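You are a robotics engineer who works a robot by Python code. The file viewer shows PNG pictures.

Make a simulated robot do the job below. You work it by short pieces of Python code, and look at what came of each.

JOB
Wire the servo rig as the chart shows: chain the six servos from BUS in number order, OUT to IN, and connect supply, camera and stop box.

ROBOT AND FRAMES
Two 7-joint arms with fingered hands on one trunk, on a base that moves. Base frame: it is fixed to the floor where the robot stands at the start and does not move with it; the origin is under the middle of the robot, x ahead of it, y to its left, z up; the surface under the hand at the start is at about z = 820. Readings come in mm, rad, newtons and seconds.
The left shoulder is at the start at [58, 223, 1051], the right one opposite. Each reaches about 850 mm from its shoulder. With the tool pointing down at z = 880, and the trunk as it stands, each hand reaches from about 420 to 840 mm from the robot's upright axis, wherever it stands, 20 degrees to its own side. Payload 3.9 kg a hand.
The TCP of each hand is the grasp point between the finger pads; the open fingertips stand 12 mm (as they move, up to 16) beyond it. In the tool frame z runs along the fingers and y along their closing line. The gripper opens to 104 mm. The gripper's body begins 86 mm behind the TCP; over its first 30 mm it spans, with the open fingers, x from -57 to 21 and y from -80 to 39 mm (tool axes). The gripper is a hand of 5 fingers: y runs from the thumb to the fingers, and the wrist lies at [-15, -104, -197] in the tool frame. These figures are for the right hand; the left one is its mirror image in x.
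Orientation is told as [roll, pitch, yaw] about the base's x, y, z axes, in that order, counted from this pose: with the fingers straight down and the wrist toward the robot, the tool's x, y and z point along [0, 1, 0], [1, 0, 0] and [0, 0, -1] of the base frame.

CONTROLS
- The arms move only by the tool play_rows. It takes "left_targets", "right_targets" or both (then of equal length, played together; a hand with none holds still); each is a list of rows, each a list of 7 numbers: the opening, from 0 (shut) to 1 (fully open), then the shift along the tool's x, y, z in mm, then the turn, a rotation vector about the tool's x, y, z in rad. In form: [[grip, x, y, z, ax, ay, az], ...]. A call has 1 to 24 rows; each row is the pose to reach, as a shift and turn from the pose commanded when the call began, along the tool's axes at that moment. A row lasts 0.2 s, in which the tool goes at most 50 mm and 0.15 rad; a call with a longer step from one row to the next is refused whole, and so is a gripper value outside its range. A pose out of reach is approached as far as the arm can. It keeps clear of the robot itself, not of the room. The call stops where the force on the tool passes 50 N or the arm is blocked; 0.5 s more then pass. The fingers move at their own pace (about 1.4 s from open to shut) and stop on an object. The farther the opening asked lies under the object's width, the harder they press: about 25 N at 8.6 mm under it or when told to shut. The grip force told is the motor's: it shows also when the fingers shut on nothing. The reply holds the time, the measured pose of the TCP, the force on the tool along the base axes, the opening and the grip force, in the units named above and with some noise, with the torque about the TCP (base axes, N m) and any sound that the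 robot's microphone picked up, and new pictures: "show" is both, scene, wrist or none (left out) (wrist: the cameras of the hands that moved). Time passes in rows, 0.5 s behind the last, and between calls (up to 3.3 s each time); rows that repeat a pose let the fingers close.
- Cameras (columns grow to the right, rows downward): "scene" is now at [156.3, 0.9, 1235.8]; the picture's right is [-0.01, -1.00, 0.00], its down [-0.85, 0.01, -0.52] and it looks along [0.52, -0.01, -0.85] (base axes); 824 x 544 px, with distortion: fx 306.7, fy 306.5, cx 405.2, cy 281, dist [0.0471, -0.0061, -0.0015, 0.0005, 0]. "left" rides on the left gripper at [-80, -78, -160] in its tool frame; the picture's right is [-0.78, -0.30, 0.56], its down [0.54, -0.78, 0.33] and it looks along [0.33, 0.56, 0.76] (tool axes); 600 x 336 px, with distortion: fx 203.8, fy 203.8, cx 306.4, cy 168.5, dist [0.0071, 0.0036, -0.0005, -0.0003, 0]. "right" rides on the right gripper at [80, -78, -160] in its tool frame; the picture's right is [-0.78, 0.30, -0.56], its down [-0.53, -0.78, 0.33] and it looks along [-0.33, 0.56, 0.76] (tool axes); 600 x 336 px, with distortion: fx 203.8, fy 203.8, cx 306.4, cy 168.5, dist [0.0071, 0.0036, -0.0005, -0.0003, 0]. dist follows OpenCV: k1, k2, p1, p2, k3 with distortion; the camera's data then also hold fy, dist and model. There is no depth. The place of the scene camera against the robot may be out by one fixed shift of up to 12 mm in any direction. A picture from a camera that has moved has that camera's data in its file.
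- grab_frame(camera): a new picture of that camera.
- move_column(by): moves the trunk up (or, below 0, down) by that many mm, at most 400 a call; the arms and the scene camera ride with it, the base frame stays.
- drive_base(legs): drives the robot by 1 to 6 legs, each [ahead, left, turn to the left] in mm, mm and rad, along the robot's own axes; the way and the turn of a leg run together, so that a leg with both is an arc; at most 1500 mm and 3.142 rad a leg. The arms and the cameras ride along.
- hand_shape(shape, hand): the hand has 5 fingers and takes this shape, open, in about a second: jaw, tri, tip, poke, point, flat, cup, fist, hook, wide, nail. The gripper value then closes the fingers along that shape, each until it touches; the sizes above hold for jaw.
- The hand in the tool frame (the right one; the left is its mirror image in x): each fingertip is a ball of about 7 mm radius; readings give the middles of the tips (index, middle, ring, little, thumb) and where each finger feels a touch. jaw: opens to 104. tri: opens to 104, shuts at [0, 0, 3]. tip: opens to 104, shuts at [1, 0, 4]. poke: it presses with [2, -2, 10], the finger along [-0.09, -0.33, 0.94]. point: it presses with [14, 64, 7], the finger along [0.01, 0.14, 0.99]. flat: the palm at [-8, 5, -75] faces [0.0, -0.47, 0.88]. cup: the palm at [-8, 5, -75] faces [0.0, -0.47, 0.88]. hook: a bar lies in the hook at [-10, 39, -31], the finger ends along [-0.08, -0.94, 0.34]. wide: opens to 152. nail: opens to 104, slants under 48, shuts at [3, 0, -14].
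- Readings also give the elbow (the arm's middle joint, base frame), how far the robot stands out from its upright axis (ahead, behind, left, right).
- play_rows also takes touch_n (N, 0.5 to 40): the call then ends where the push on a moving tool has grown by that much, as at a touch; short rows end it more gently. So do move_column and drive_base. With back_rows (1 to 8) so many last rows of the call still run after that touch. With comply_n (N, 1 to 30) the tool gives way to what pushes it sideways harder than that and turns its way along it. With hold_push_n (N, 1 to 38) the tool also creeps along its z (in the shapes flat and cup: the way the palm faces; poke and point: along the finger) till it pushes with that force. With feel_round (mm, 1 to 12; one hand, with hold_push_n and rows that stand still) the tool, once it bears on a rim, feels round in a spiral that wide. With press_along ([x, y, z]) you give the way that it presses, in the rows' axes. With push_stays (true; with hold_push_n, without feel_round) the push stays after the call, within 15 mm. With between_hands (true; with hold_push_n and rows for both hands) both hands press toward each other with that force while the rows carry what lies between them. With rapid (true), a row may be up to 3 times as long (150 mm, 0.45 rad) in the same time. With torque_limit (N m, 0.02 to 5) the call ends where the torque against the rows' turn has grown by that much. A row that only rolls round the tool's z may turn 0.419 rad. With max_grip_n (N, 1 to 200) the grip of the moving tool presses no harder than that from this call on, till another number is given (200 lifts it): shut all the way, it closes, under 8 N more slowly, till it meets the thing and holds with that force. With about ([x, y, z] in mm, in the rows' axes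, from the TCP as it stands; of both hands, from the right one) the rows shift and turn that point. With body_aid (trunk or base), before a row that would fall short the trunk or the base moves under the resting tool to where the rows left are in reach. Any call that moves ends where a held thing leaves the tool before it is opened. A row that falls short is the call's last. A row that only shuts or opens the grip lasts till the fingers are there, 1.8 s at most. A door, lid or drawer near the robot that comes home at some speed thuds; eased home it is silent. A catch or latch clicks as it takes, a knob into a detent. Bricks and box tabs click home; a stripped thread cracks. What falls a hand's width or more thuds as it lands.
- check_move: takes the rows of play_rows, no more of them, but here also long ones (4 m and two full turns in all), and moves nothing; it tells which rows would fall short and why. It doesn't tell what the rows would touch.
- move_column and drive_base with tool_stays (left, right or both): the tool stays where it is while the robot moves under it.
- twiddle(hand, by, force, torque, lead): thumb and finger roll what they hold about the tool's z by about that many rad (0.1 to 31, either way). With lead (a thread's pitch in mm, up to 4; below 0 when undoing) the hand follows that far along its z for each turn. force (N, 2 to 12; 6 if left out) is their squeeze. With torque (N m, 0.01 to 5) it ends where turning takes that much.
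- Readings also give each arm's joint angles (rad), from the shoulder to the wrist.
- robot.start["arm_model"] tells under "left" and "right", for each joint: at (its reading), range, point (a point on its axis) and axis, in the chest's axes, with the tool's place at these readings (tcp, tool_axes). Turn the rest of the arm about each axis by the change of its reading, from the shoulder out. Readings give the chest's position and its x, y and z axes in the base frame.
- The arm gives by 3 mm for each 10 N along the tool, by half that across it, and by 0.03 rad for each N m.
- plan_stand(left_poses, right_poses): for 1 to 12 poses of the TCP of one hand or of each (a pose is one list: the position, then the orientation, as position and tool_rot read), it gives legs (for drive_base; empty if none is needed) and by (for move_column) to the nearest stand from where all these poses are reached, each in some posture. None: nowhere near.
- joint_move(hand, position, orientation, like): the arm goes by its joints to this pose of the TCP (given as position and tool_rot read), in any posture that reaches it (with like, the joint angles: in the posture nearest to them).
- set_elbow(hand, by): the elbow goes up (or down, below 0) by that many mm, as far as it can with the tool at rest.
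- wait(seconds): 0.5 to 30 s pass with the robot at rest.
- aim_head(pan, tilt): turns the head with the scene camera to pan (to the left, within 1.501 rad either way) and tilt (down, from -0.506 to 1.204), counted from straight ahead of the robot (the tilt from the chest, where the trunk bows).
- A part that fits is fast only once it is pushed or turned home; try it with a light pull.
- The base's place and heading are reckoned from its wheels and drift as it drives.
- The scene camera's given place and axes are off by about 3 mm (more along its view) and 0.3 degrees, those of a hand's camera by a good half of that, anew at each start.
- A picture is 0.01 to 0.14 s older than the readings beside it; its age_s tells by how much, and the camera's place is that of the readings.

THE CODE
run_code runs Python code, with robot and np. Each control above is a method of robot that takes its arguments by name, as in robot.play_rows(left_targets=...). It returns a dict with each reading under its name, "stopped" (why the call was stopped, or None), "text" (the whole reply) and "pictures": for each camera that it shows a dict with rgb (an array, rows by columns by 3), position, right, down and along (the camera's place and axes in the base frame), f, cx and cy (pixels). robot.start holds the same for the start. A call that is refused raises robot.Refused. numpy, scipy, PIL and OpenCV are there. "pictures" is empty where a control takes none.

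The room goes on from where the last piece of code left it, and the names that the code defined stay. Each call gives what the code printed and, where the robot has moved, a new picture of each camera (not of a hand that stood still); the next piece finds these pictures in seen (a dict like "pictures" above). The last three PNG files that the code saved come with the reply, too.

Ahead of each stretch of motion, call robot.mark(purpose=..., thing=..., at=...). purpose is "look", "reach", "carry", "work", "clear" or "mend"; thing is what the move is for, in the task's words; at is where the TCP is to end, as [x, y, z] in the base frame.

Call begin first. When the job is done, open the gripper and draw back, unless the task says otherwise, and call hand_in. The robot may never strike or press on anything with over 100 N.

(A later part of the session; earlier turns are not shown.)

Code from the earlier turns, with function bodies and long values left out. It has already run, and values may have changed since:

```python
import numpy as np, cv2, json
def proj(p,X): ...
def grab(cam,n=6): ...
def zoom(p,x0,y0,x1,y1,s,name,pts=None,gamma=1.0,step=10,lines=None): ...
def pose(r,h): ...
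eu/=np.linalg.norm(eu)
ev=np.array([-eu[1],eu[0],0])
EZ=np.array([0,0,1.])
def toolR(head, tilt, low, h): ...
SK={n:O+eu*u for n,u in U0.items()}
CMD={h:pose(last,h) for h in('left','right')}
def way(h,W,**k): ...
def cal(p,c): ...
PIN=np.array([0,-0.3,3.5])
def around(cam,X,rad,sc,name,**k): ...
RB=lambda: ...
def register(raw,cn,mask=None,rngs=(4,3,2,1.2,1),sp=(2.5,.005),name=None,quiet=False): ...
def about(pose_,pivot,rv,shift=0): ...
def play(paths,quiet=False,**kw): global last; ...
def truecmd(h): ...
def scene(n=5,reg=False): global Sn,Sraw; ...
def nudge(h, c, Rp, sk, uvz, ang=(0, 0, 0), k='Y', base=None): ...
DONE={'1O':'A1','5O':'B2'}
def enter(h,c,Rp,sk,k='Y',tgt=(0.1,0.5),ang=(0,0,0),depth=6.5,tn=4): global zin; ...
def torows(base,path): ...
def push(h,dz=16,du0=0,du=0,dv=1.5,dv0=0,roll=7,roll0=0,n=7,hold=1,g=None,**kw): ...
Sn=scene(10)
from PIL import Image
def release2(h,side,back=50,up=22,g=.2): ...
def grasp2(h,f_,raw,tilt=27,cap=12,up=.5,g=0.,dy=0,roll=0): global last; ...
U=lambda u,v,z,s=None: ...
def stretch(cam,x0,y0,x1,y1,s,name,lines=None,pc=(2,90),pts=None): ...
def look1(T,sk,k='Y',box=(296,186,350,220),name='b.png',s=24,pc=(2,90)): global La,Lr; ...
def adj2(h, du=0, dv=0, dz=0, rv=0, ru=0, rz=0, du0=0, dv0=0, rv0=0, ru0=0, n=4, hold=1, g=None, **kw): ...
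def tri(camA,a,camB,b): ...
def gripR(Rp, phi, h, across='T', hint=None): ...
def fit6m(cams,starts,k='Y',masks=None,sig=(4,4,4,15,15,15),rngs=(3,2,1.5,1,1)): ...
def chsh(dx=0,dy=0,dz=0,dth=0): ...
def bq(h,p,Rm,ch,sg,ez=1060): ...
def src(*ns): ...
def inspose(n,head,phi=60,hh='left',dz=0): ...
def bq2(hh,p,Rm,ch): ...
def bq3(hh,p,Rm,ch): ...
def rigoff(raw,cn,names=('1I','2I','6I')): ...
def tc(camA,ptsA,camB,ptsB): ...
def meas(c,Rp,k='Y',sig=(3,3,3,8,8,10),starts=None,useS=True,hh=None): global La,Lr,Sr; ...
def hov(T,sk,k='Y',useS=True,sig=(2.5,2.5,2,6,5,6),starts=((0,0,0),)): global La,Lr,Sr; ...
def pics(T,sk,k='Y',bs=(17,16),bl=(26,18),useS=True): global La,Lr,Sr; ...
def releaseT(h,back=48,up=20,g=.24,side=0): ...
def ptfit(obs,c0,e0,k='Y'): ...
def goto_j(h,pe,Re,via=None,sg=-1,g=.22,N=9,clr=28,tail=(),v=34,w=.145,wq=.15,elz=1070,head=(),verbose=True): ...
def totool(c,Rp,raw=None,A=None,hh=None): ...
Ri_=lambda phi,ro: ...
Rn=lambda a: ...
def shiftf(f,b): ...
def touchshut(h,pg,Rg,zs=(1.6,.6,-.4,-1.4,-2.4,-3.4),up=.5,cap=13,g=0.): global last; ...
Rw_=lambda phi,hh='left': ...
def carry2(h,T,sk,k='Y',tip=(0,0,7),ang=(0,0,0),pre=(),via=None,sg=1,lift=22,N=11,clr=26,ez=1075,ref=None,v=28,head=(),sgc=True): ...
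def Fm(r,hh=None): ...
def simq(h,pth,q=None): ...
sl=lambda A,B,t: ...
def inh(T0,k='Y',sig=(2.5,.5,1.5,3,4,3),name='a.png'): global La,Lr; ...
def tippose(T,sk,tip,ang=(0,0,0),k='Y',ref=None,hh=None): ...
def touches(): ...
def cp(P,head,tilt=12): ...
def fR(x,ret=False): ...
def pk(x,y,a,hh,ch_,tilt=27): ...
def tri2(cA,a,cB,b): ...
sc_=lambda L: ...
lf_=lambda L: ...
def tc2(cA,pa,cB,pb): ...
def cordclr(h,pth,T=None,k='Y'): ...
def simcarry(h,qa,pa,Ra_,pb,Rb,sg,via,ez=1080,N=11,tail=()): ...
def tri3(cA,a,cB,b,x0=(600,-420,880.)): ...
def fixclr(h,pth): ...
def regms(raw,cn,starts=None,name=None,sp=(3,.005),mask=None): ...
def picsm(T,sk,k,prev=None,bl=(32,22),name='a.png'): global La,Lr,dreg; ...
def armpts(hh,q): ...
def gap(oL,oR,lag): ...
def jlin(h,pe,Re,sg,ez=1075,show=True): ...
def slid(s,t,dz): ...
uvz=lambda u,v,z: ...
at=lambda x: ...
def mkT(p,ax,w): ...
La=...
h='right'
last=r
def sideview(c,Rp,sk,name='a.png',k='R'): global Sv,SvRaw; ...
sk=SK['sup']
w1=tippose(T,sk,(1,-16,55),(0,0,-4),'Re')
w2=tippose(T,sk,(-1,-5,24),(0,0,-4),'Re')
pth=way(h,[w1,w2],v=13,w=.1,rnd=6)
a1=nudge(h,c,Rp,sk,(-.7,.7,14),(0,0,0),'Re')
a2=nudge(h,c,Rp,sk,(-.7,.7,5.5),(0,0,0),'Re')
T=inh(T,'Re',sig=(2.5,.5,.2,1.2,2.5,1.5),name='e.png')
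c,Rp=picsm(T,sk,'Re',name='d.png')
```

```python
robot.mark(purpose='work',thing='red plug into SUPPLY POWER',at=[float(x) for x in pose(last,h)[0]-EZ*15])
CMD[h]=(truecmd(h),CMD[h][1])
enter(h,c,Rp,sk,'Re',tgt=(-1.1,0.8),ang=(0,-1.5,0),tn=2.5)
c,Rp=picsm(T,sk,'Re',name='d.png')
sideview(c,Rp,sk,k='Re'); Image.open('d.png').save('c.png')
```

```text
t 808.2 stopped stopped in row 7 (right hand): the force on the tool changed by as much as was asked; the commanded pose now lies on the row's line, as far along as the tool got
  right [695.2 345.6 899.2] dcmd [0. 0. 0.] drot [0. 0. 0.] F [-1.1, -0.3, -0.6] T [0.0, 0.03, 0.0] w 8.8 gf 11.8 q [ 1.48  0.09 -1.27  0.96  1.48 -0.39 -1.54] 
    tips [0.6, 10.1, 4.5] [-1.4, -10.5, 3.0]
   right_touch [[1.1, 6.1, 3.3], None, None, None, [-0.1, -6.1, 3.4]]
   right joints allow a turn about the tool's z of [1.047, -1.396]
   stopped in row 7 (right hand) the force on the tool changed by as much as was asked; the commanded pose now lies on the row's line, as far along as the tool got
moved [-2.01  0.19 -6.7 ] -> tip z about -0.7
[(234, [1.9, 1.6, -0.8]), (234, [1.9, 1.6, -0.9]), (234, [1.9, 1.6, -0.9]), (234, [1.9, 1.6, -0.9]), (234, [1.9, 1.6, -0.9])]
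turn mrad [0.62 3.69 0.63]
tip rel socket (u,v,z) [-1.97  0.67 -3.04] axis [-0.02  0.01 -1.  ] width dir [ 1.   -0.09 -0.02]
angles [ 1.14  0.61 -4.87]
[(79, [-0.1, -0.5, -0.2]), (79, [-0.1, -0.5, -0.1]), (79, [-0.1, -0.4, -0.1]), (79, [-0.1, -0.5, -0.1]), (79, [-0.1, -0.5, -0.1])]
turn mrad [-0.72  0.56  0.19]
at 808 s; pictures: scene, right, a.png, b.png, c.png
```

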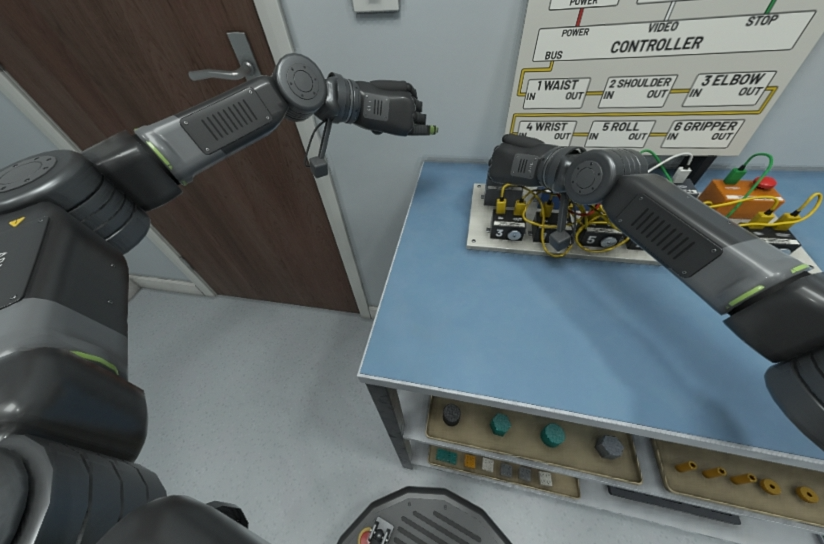

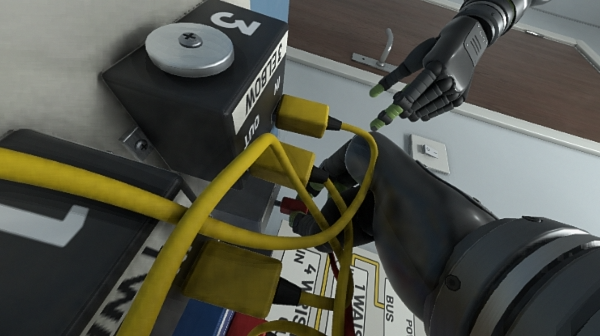

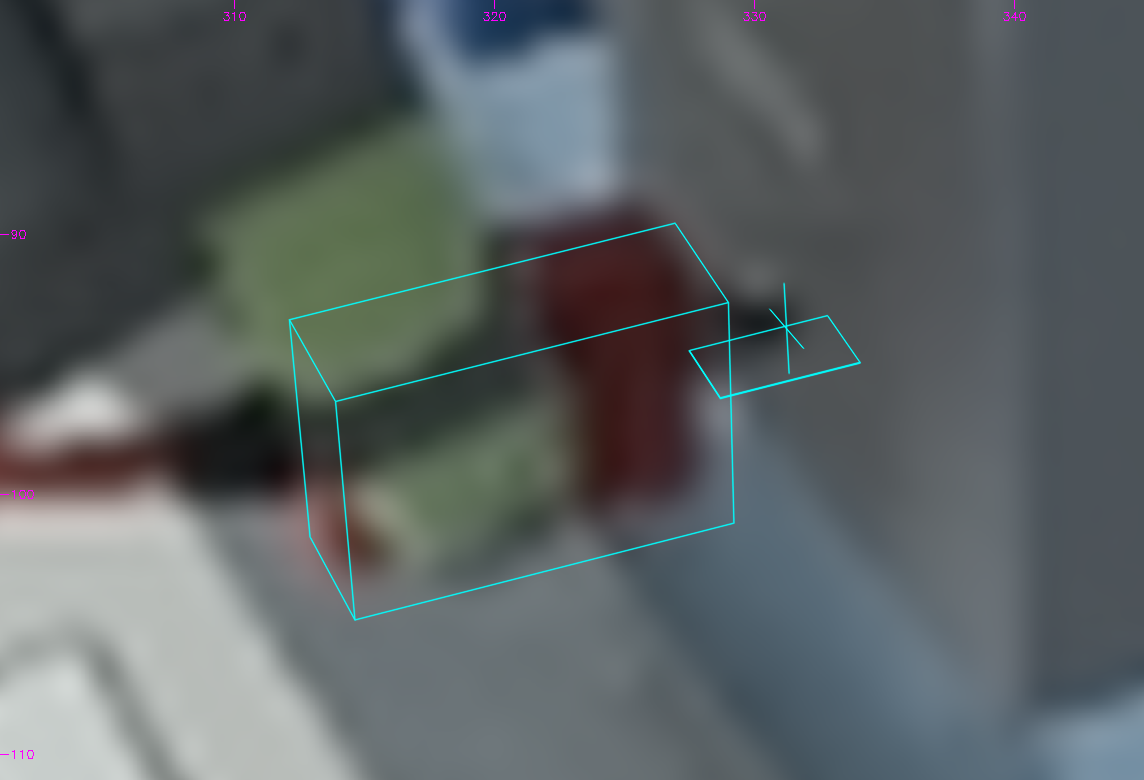

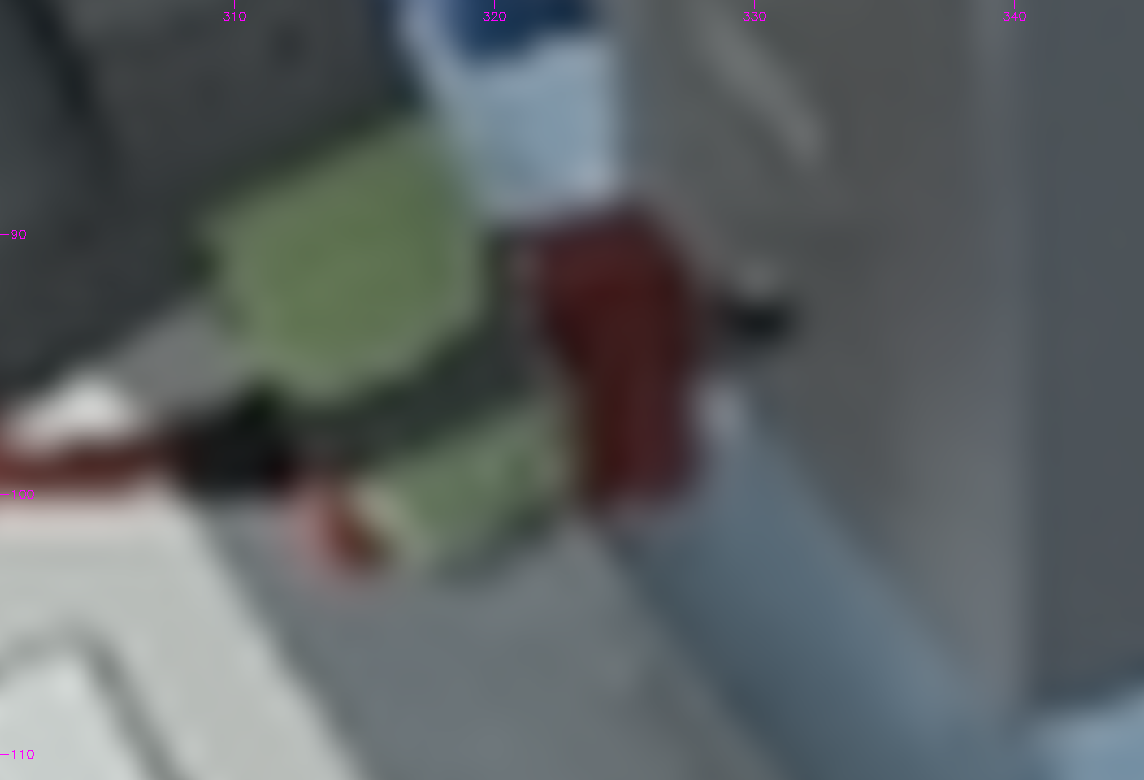

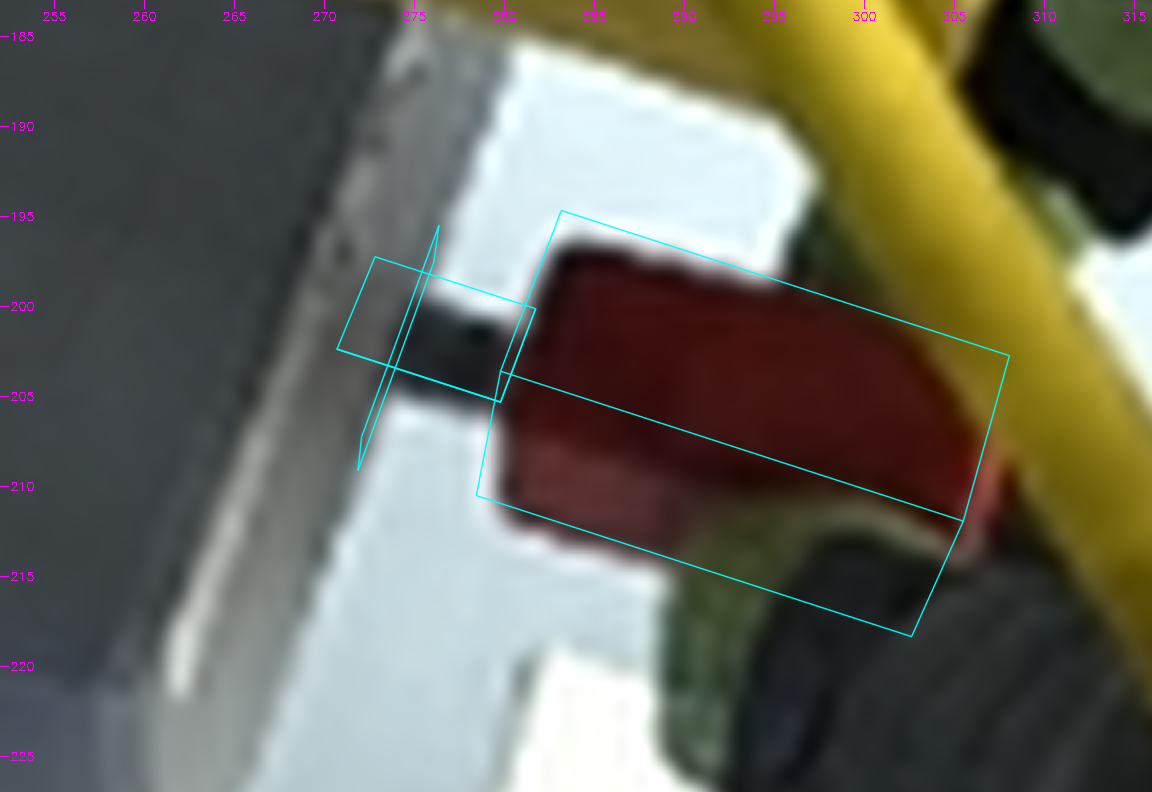

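```python
z0=pose(last,h)[0].copy()
r=push(h,dz=16,du0=1.4,du=3.0,dv=1.8,roll=5.5,roll0=1,n=8,hold=2); Fm(r); print('moved',RB()@(pose(r,h)[0]-z0))
c,Rp=picsm(T,sk,'Re',name='d.png')
sideview(c,Rp,sk,k='Re'); Image.open('d.png').save('c.png')
```

```text
t 810.5 stopped None
  right [697.1 343.4 889.5] dcmd [-1.3   2.11  6.3 ] drot [ 0.26 -0.21  0.42] F [-1.2, 1.6, 9.4] T [0.02, 0.06, -0.02] w 8.2 gf 12.3 q [ 1.38  0.07 -1.15  0.93  1.65 -0.38 -1.77] 
    tips [0.4, 10.9, 3.6] [-2.5, -9.6, 2.2]
   left_mean force [-0.05, -0.14, -0.07]
   right_mean force [-1.72, 0.39, 10.21]
   right_touch [[-0.2, 6.6, 4.6], None, None, None, [-0.7, -5.1, 3.0]]
   right joints allow a turn about the tool's z of [1.047, -1.571]
   heard snap
F uvz [-0.8 -1.6 10.2] heard snap
moved [ 2.59  1.32 -9.7 ]
[(198, [0.9, 4.0, -1.3]), (198, [0.9, 4.1, -1.3]), (111, [-3.5, 3.9, -1.3]), (107, [1.0, 0.3, -0.7]), (107, [1.1, -1.4, -0.3])]
turn mrad [1.28 0.78 3.4 ]
tip rel socket (u,v,z) [ -2.6    2.15 -11.35] axis [-0.14  0.02 -0.99] width dir [ 0.99 -0.08 -0.14]
angles [ 7.76  0.91 -4.39]
[(75, [0.2, -0.8, 0.8]), (75, [0.2, -0.8, 0.7]), (75, [0.2, -0.8, 0.7]), (75, [0.2, -0.8, 0.8]), (75, [0.1, -0.8, 0.7])]
turn mrad [-1.53  3.09  1.66]
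at 811 s; pictures: scene, right, a.png, b.png, c.png
```

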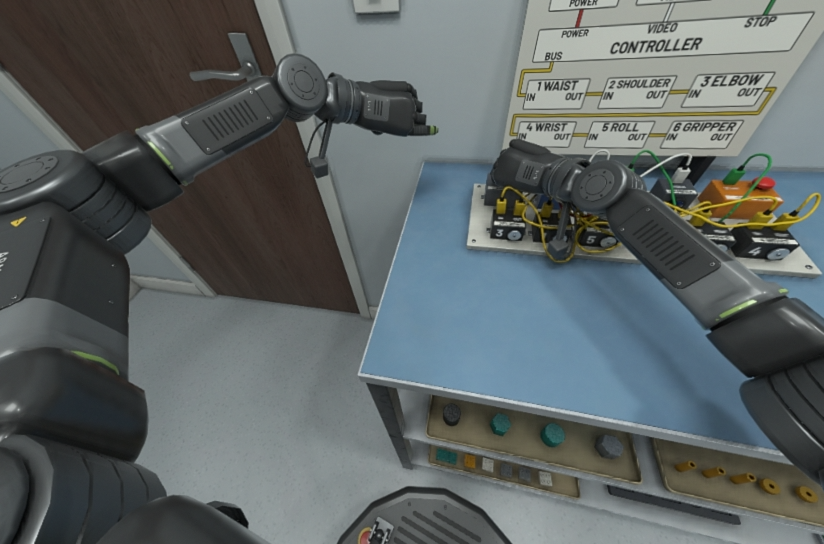

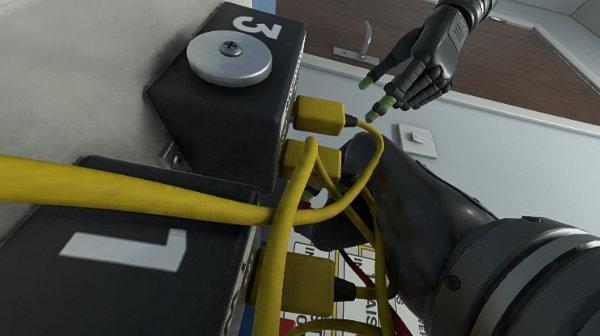

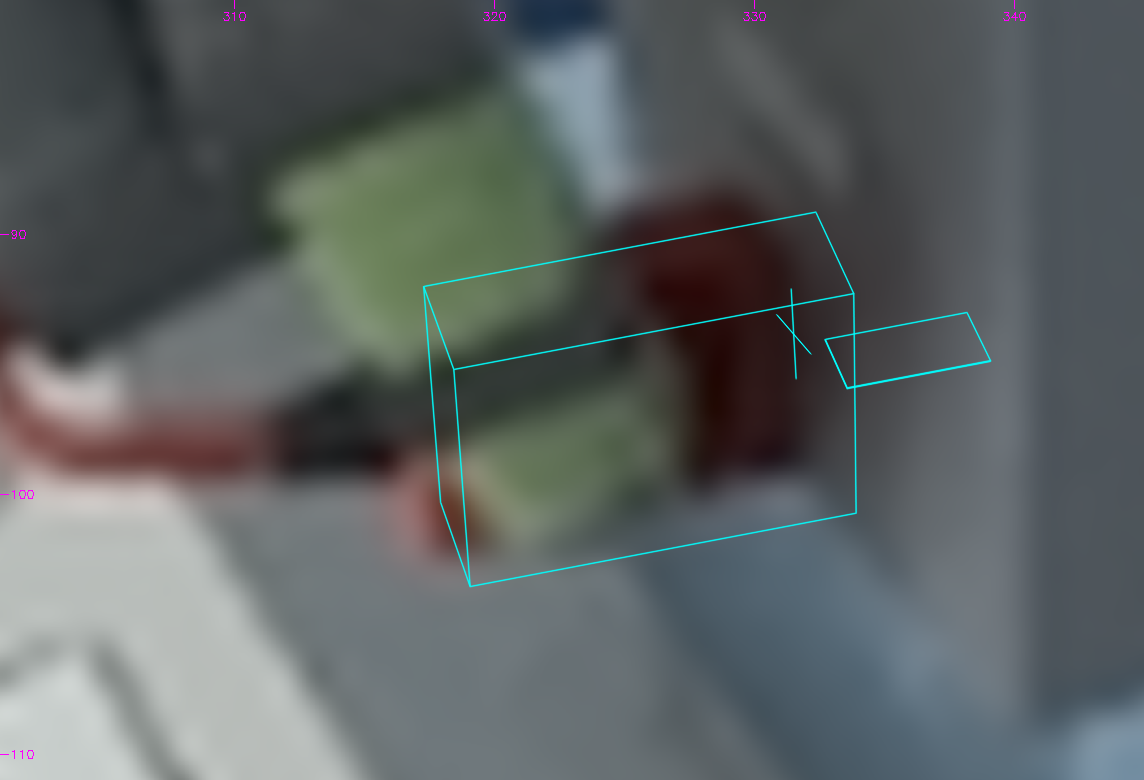

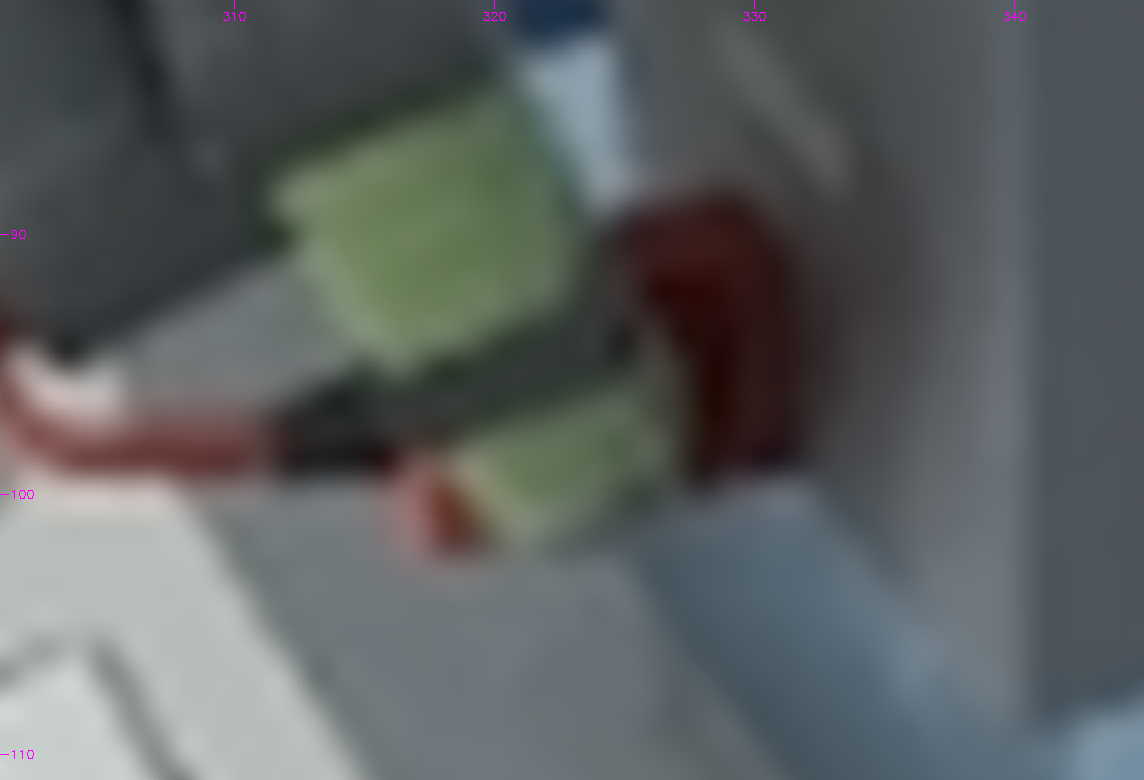

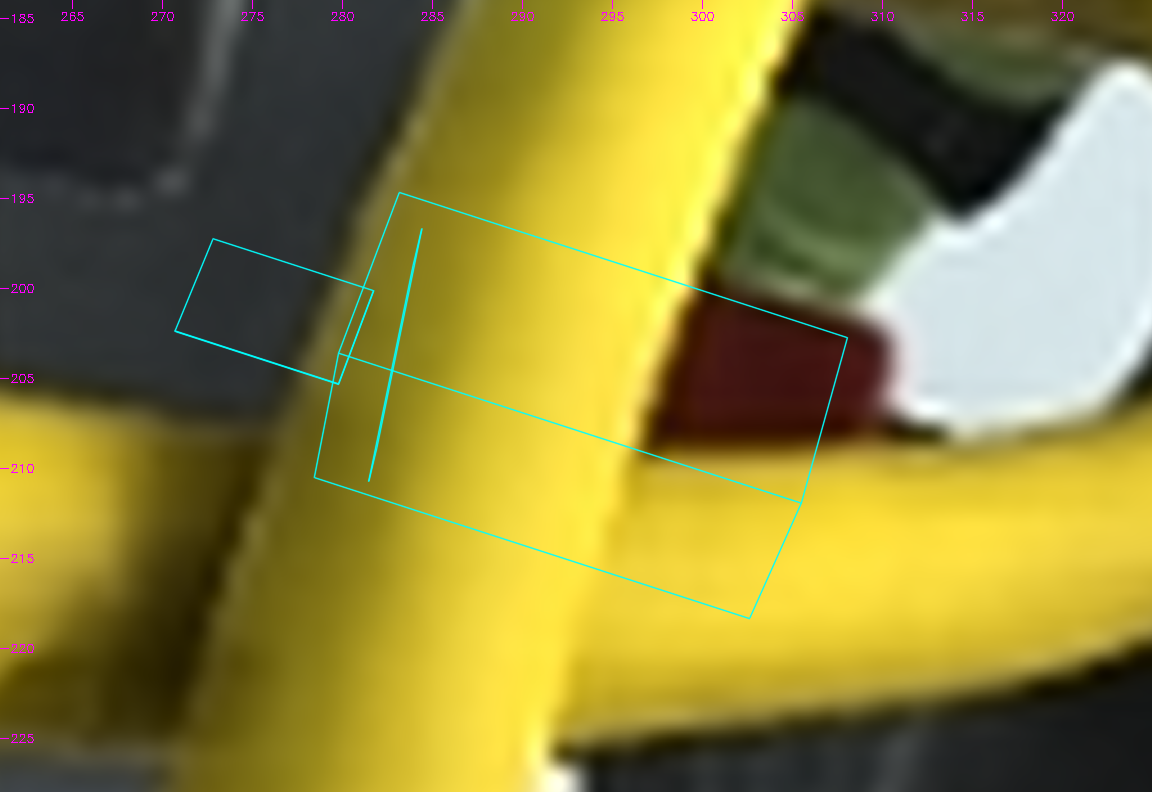

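```python
DONE['sup']='R1'
rows,end=release2(h,-1.0,g=.17)
rows=[(*about((p,Rm),p+Rm@PIN,-ev*np.radians(a)),min(g,.17) if i!=1 else .11) for i,((p,Rm,g),a) in enumerate(zip(rows,(1.5,3,4,4.5)))]
q_=rows[-1][0]
robot.mark(purpose='clear',thing='red plug in SUPPLY POWER',at=[float(x) for x in q_-ev*55+EZ*85])
play({h:rows})
q_,R_=CMD[h]
w1=about((q_,R_),q_+R_@PIN,-ev*np.radians(1),-ev*18+EZ*12-eu*2); w2=about((q_,R_),q_+R_@PIN,-ev*np.radians(2),-ev*52+EZ*82-eu*8)
pth=way(h,[(*w1,.18),(*w2,.22)],v=14,w=.1,rnd=8)
play({h:pth},touch_n=3)
scene(6); around(Sn,uvz(100,-20,860),90,5,'b.png',gamma=.8)
SvRaw=grab('left',10); Sv=cal(SvRaw,'left'); around(Sv,SK['sup']+eu*40-ev*20+EZ*20,45,10,'a.png',gamma=.8)
```

```text
t 811.8 stopped None
  right [693.7 342.1 893.5] dcmd [-0.03 -0.31  0.51] drot [-0.03  0.14  0.3 ] F [-0.5, -0.1, -0.5] T [0.01, 0.01, 0.0] w 15.8 gf 0.0 q [ 1.44  0.1  -1.24  0.98  1.5  -0.38 -1.57] 
    tips [1.0, 14.4, 4.1] [-1.2, -14.5, 2.1]
   right joints allow a turn about the tool's z of [1.047, -1.571]
t 816.4 stopped None
  right [640.7 338.6 976.2] dcmd [-0.61  0.8   1.22] drot [-0.17 -0.04  0.17] F [0.5, 0.8, 0.2] T [-0.01, 0.0, 0.0] w 21.2 gf 0.0 q [ 1.57  0.23 -1.28  1.33  1.12 -0.53 -1.02] 
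    tips [-0.3, 18.2, 4.0] [0.0, -18.7, 2.8]
   right joints allow a turn about the tool's z of [1.047, -2.618]
at 816 s; pictures: scene, right, b.png, a.png
```

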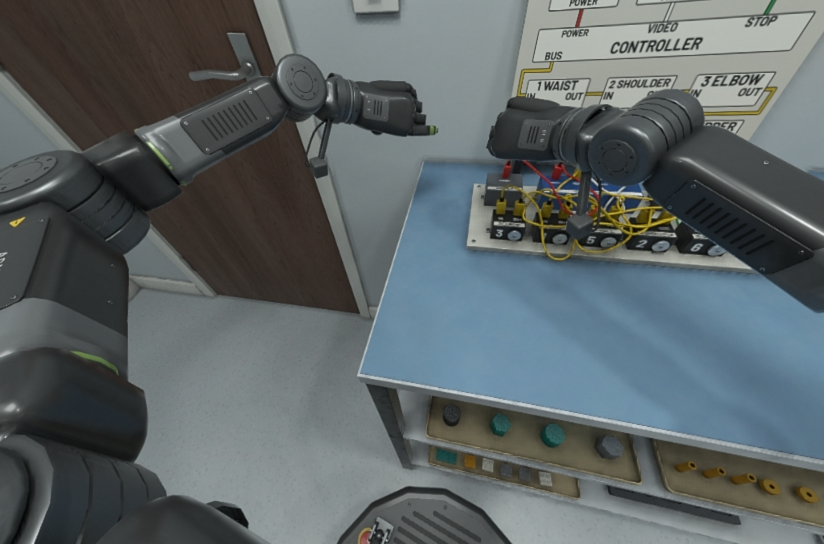

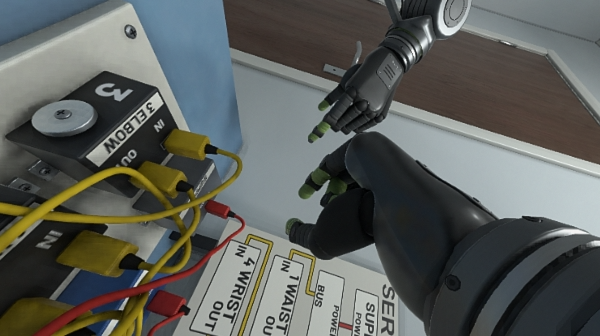

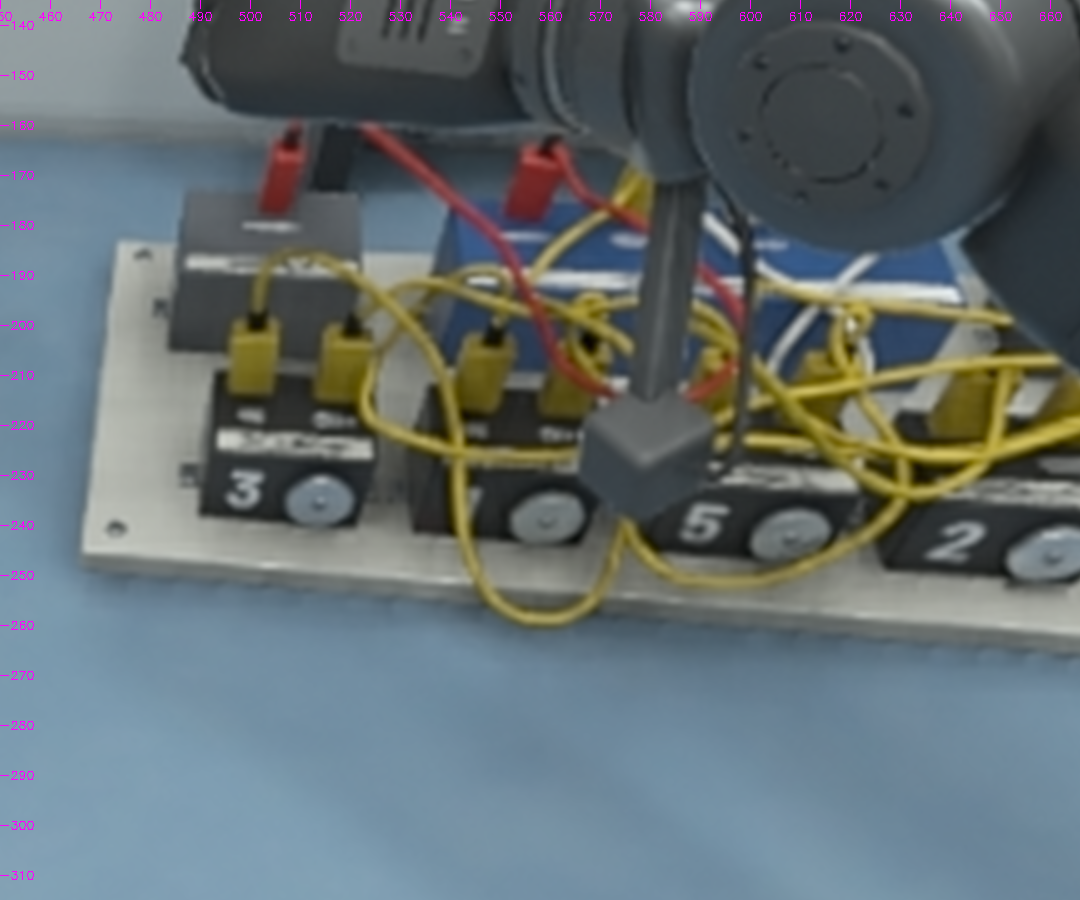

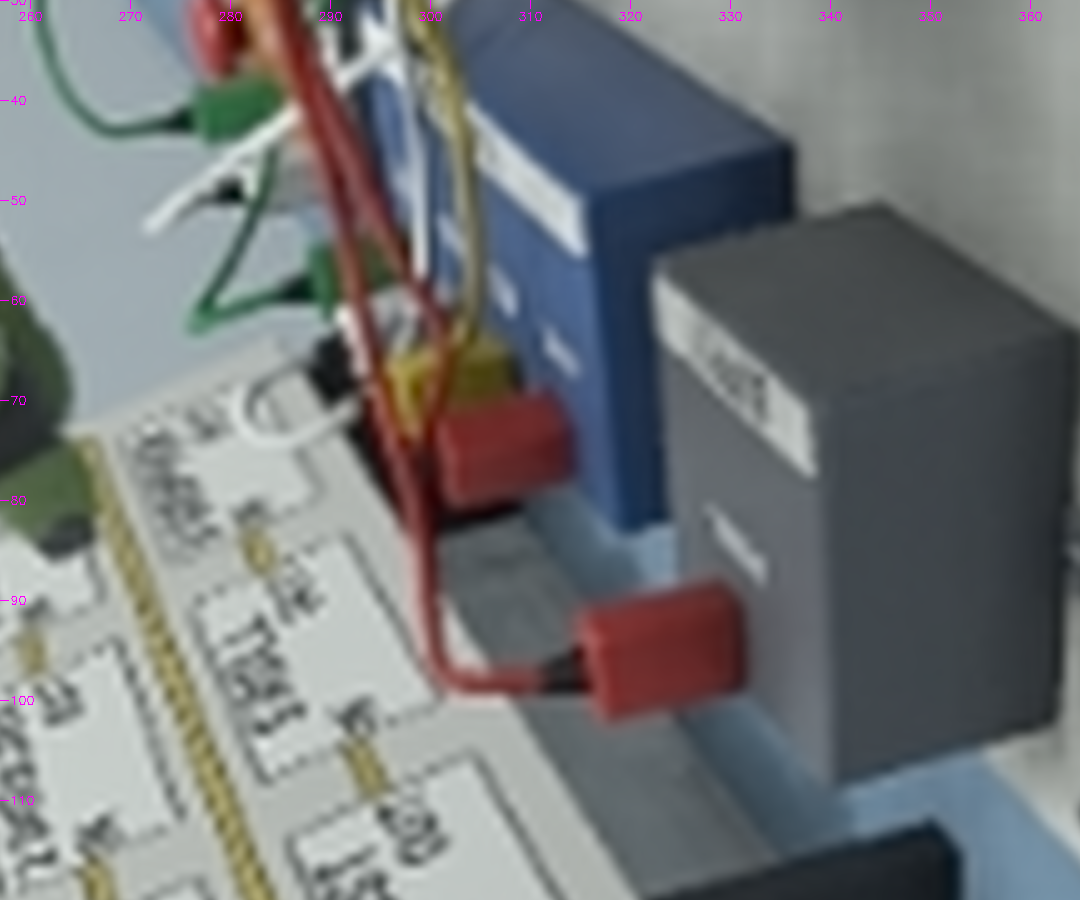

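```python
CMD[h]=(truecmd(h),CMD[h][1]); q_,R_=CMD[h]
pR=np.array([470,-70,1020.]); RR=toolR(20,58,'index','right')
pth=way(h,[(q_-ev*55+EZ*38,R_,.3),(np.array([520,130,1035.]),toolR(16,60,'index','right'),.7),(pR,RR,1.)],v=42,w=.12,rnd=30)
o=simq(h,pth); print(len(pth),o[::2].round(2)); t_=robot.check_move(right_targets=torows(CMD[h],pth))['text'].split('\n')[0]; print(t_)
if o[:,8].max()<.01 and o[:,7].min()>75 and 'every row' in t_:
    robot.mark(purpose='clear',thing='right hand away from the rig',at=[float(x) for x in pR])
    play({h:pth})
    scene(16)
    zoom(Sn,470,140,660,275,7,'a.png',gamma=.8); zoom(Sn,630,140,824,275,7,'b.png',gamma=.8)
    Rr=grab('right',16); Ra=cal(Rr,'right')
    Image.fromarray(cv2.resize(Ra['rgb'],None,fx=2.4,fy=2.4,interpolation=cv2.INTER_CUBIC)).save('c.png')
```

```text
camdist min 93.0 err 0.0 q end [ 1.35  1.4  -0.88  1.84  2.31 -0.99 -1.97] clear [119. 167. 132. 116. 112. 119. 151.  93. 112.  91. 173. 150.]
13 [[  1.57   0.26  -1.26   1.42   1.05  -0.57  -0.92 106.37   0.  ]
 [  1.6    0.43  -1.22   1.69   1.05  -0.69  -0.81 105.82   0.  ]
 [  1.62   0.66  -1.18   1.85   1.27  -0.72  -0.95 104.54   0.  ]
 [  1.62   0.89  -1.12   1.95   1.55  -0.77  -1.16 101.68   0.  ]
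 [  1.53   1.11  -1.03   1.96   1.86  -0.81  -1.46  98.29   0.  ]
 [  1.42   1.3   -0.93   1.91   2.16  -0.9   -1.79  94.84   0.  ]
 [  1.35   1.4   -0.88   1.84   2.31  -0.99  -1.97  93.3    0.  ]]
every row is in reach
t 820.2 stopped None
  right [ 469.7  -70.  1020.2] dcmd [-0.3  0.   0.2] drot [-0.06 -0.   -0.16] F [0.6, -0.3, -0.4] T [-0.01, -0.01, 0.0] w 101.5 gf 0.1 q [ 1.35  1.39 -0.86  1.84  2.3  -0.99 -1.96] 
    tips [1.1, 58.5, 2.6] [-0.1, -58.9, 1.3]
   right joints allow a turn about the tool's z of [0.698, -2.094]
at 820 s; pictures: scene, right, a.png, b.png, c.png
```

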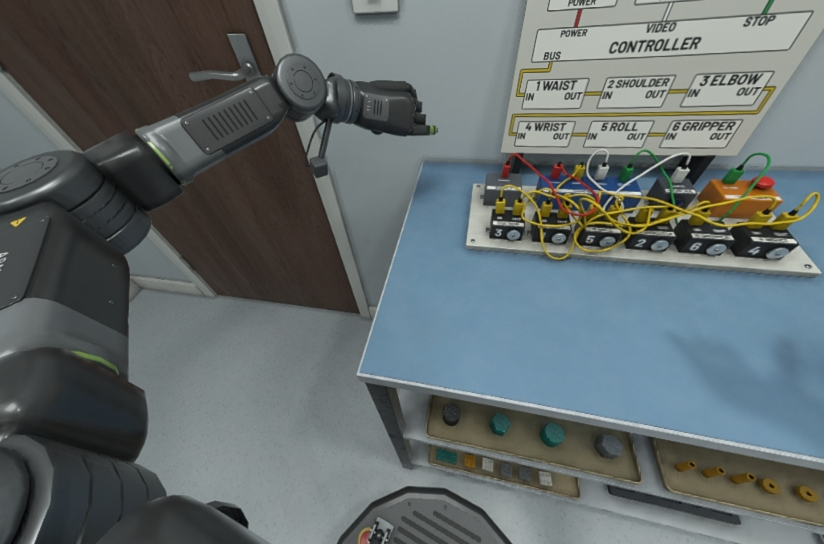

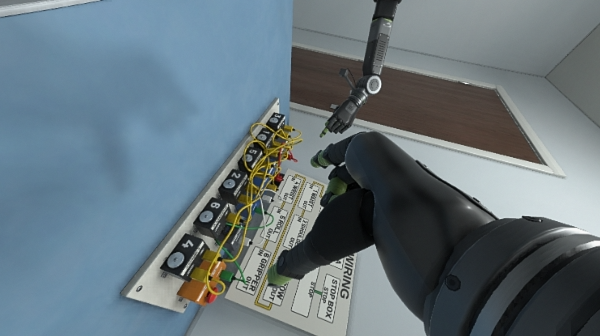

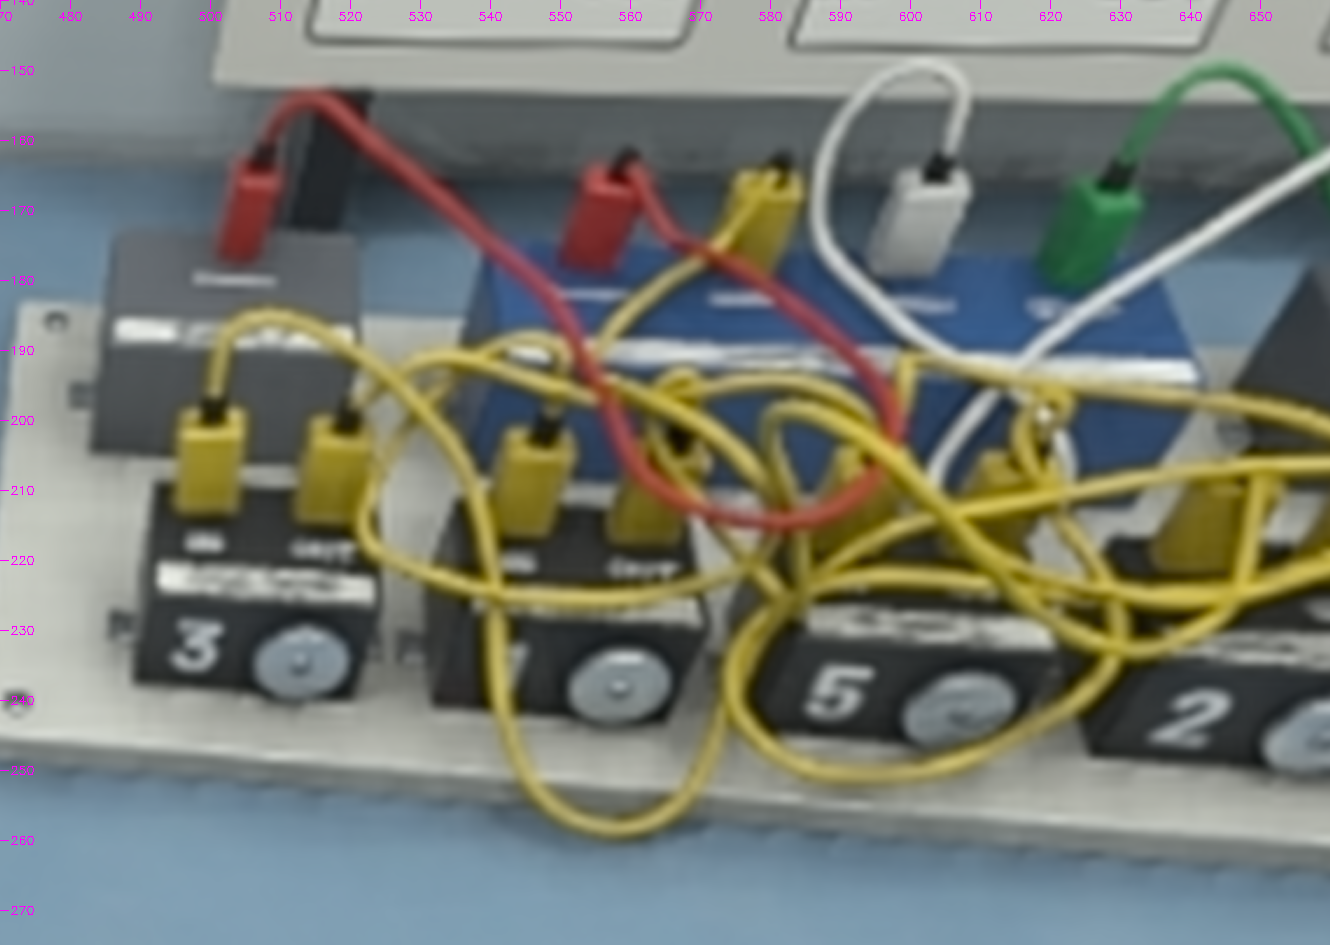

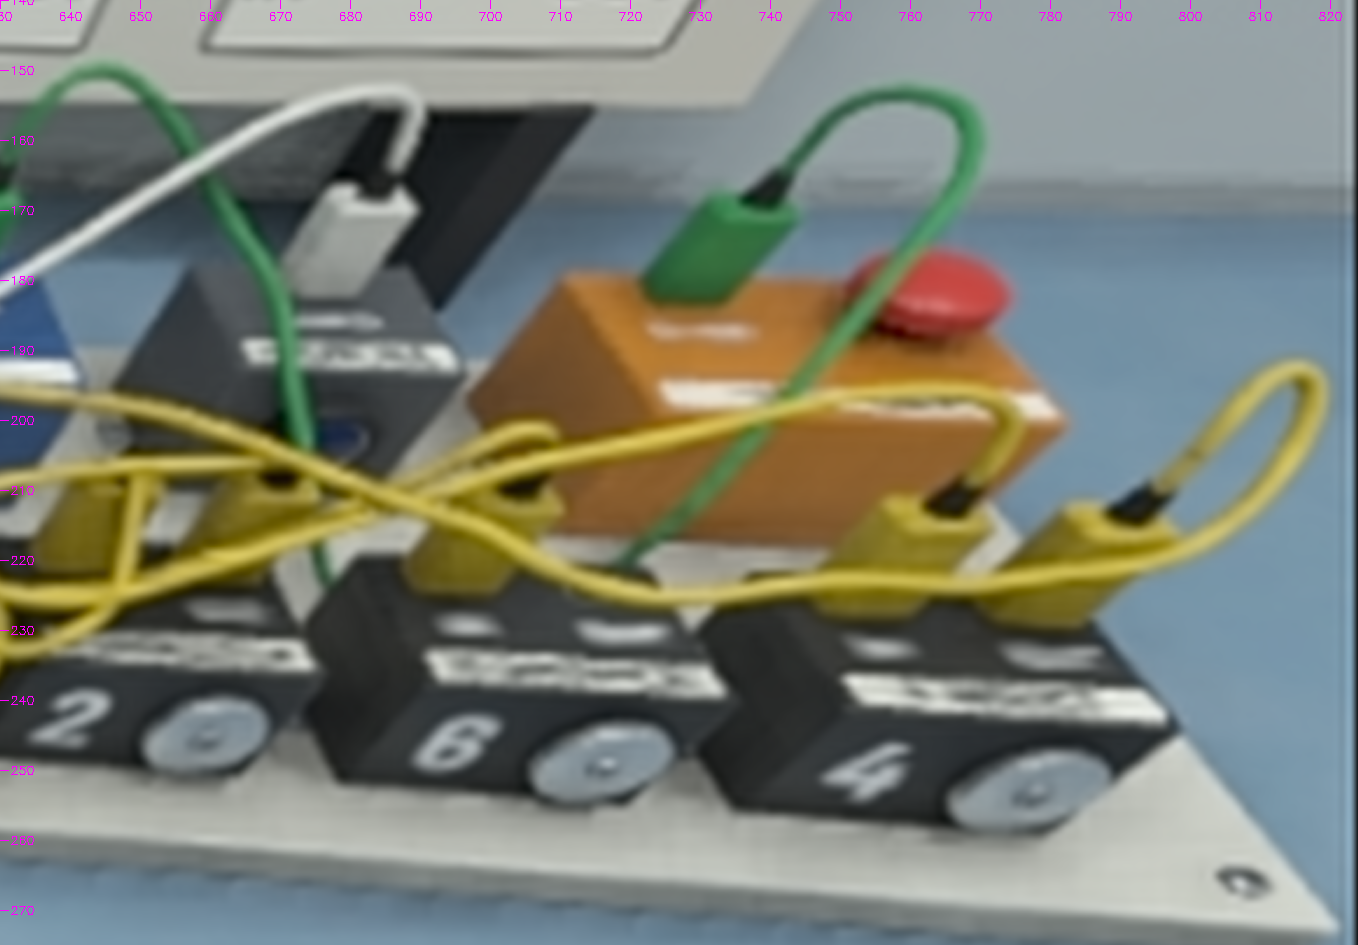

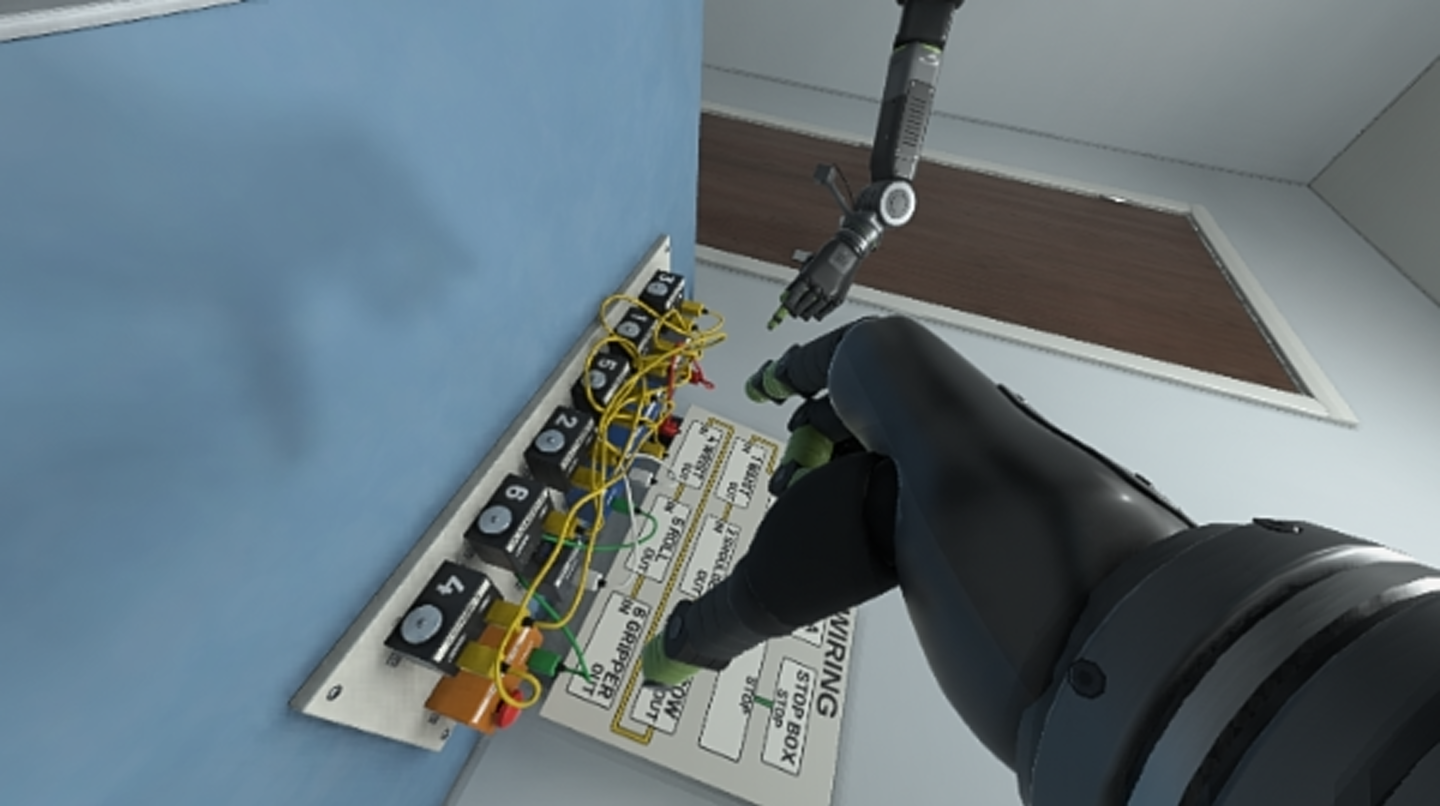

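```python
Sreg=register(Sraw,'scene')
def seatlines(cam,names):
    Ls=[]
    for n in names:
        W,H=(10,15.2) if n=='sup' else (15.2,10)
        top=[SK[n]+EZ*25.3+eu*a*W/2+ev*b*H/2 for a,b in((-1,-1),(1,-1),(1,1),(-1,1),(-1,-1))]
        Ls+=[proj(cam,top),proj(cam,[SK[n]-eu*W/2-ev*H/2,SK[n]+eu*W/2-ev*H/2])]
    return Ls
names=list(DONE); print(len(names),DONE)
zoom(Sreg,490,152,640,228,9,'a.png',gamma=.8,lines=seatlines(Sreg,names)); zoom(Sreg,625,155,805,235,8,'b.png',gamma=.8,lines=seatlines(Sreg,names))
Rreg=regms(Rr,'right')
zoom(Rreg,180,115,305,305,6,'c.png',gamma=.75,lines=seatlines(Rreg,names))
Image.open('c.png').rotate(118,expand=True,resample=Image.BICUBIC).save('c.png')
```

```text
register scene N 289 med 0.196 shift(u,v,z) [-0.13 -0.63  0.39] turn mrad [ 1.67 -0.53  0.27]
18 {'1O': 'A1', '5O': 'B2', '4O': 'F1', '2I': 'A2', '6I': 'B1', '4I': 'E2', '5I': 'F2', '2O': 'D2', '1I': 'C2', '3O': 'E1', '3I': 'D1', 'stop': 'G1', 'cS': 'G2', 'cam': 'W2', 'cV': 'W1', 'BUS': 'C1', 'cP': 'R2', 'sup': 'R1'}
[(120, [1.3, 1.7, -2.3]), (120, [1.2, 1.7, -2.4]), (120, [1.3, 1.7, -2.3]), (120, [1.2, 1.8, -2.4]), (120, [1.3, 1.7, -2.4])]
turn mrad [-0.73  0.73  0.12]
at 820 s; pictures: a.png, b.png, c.png
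```

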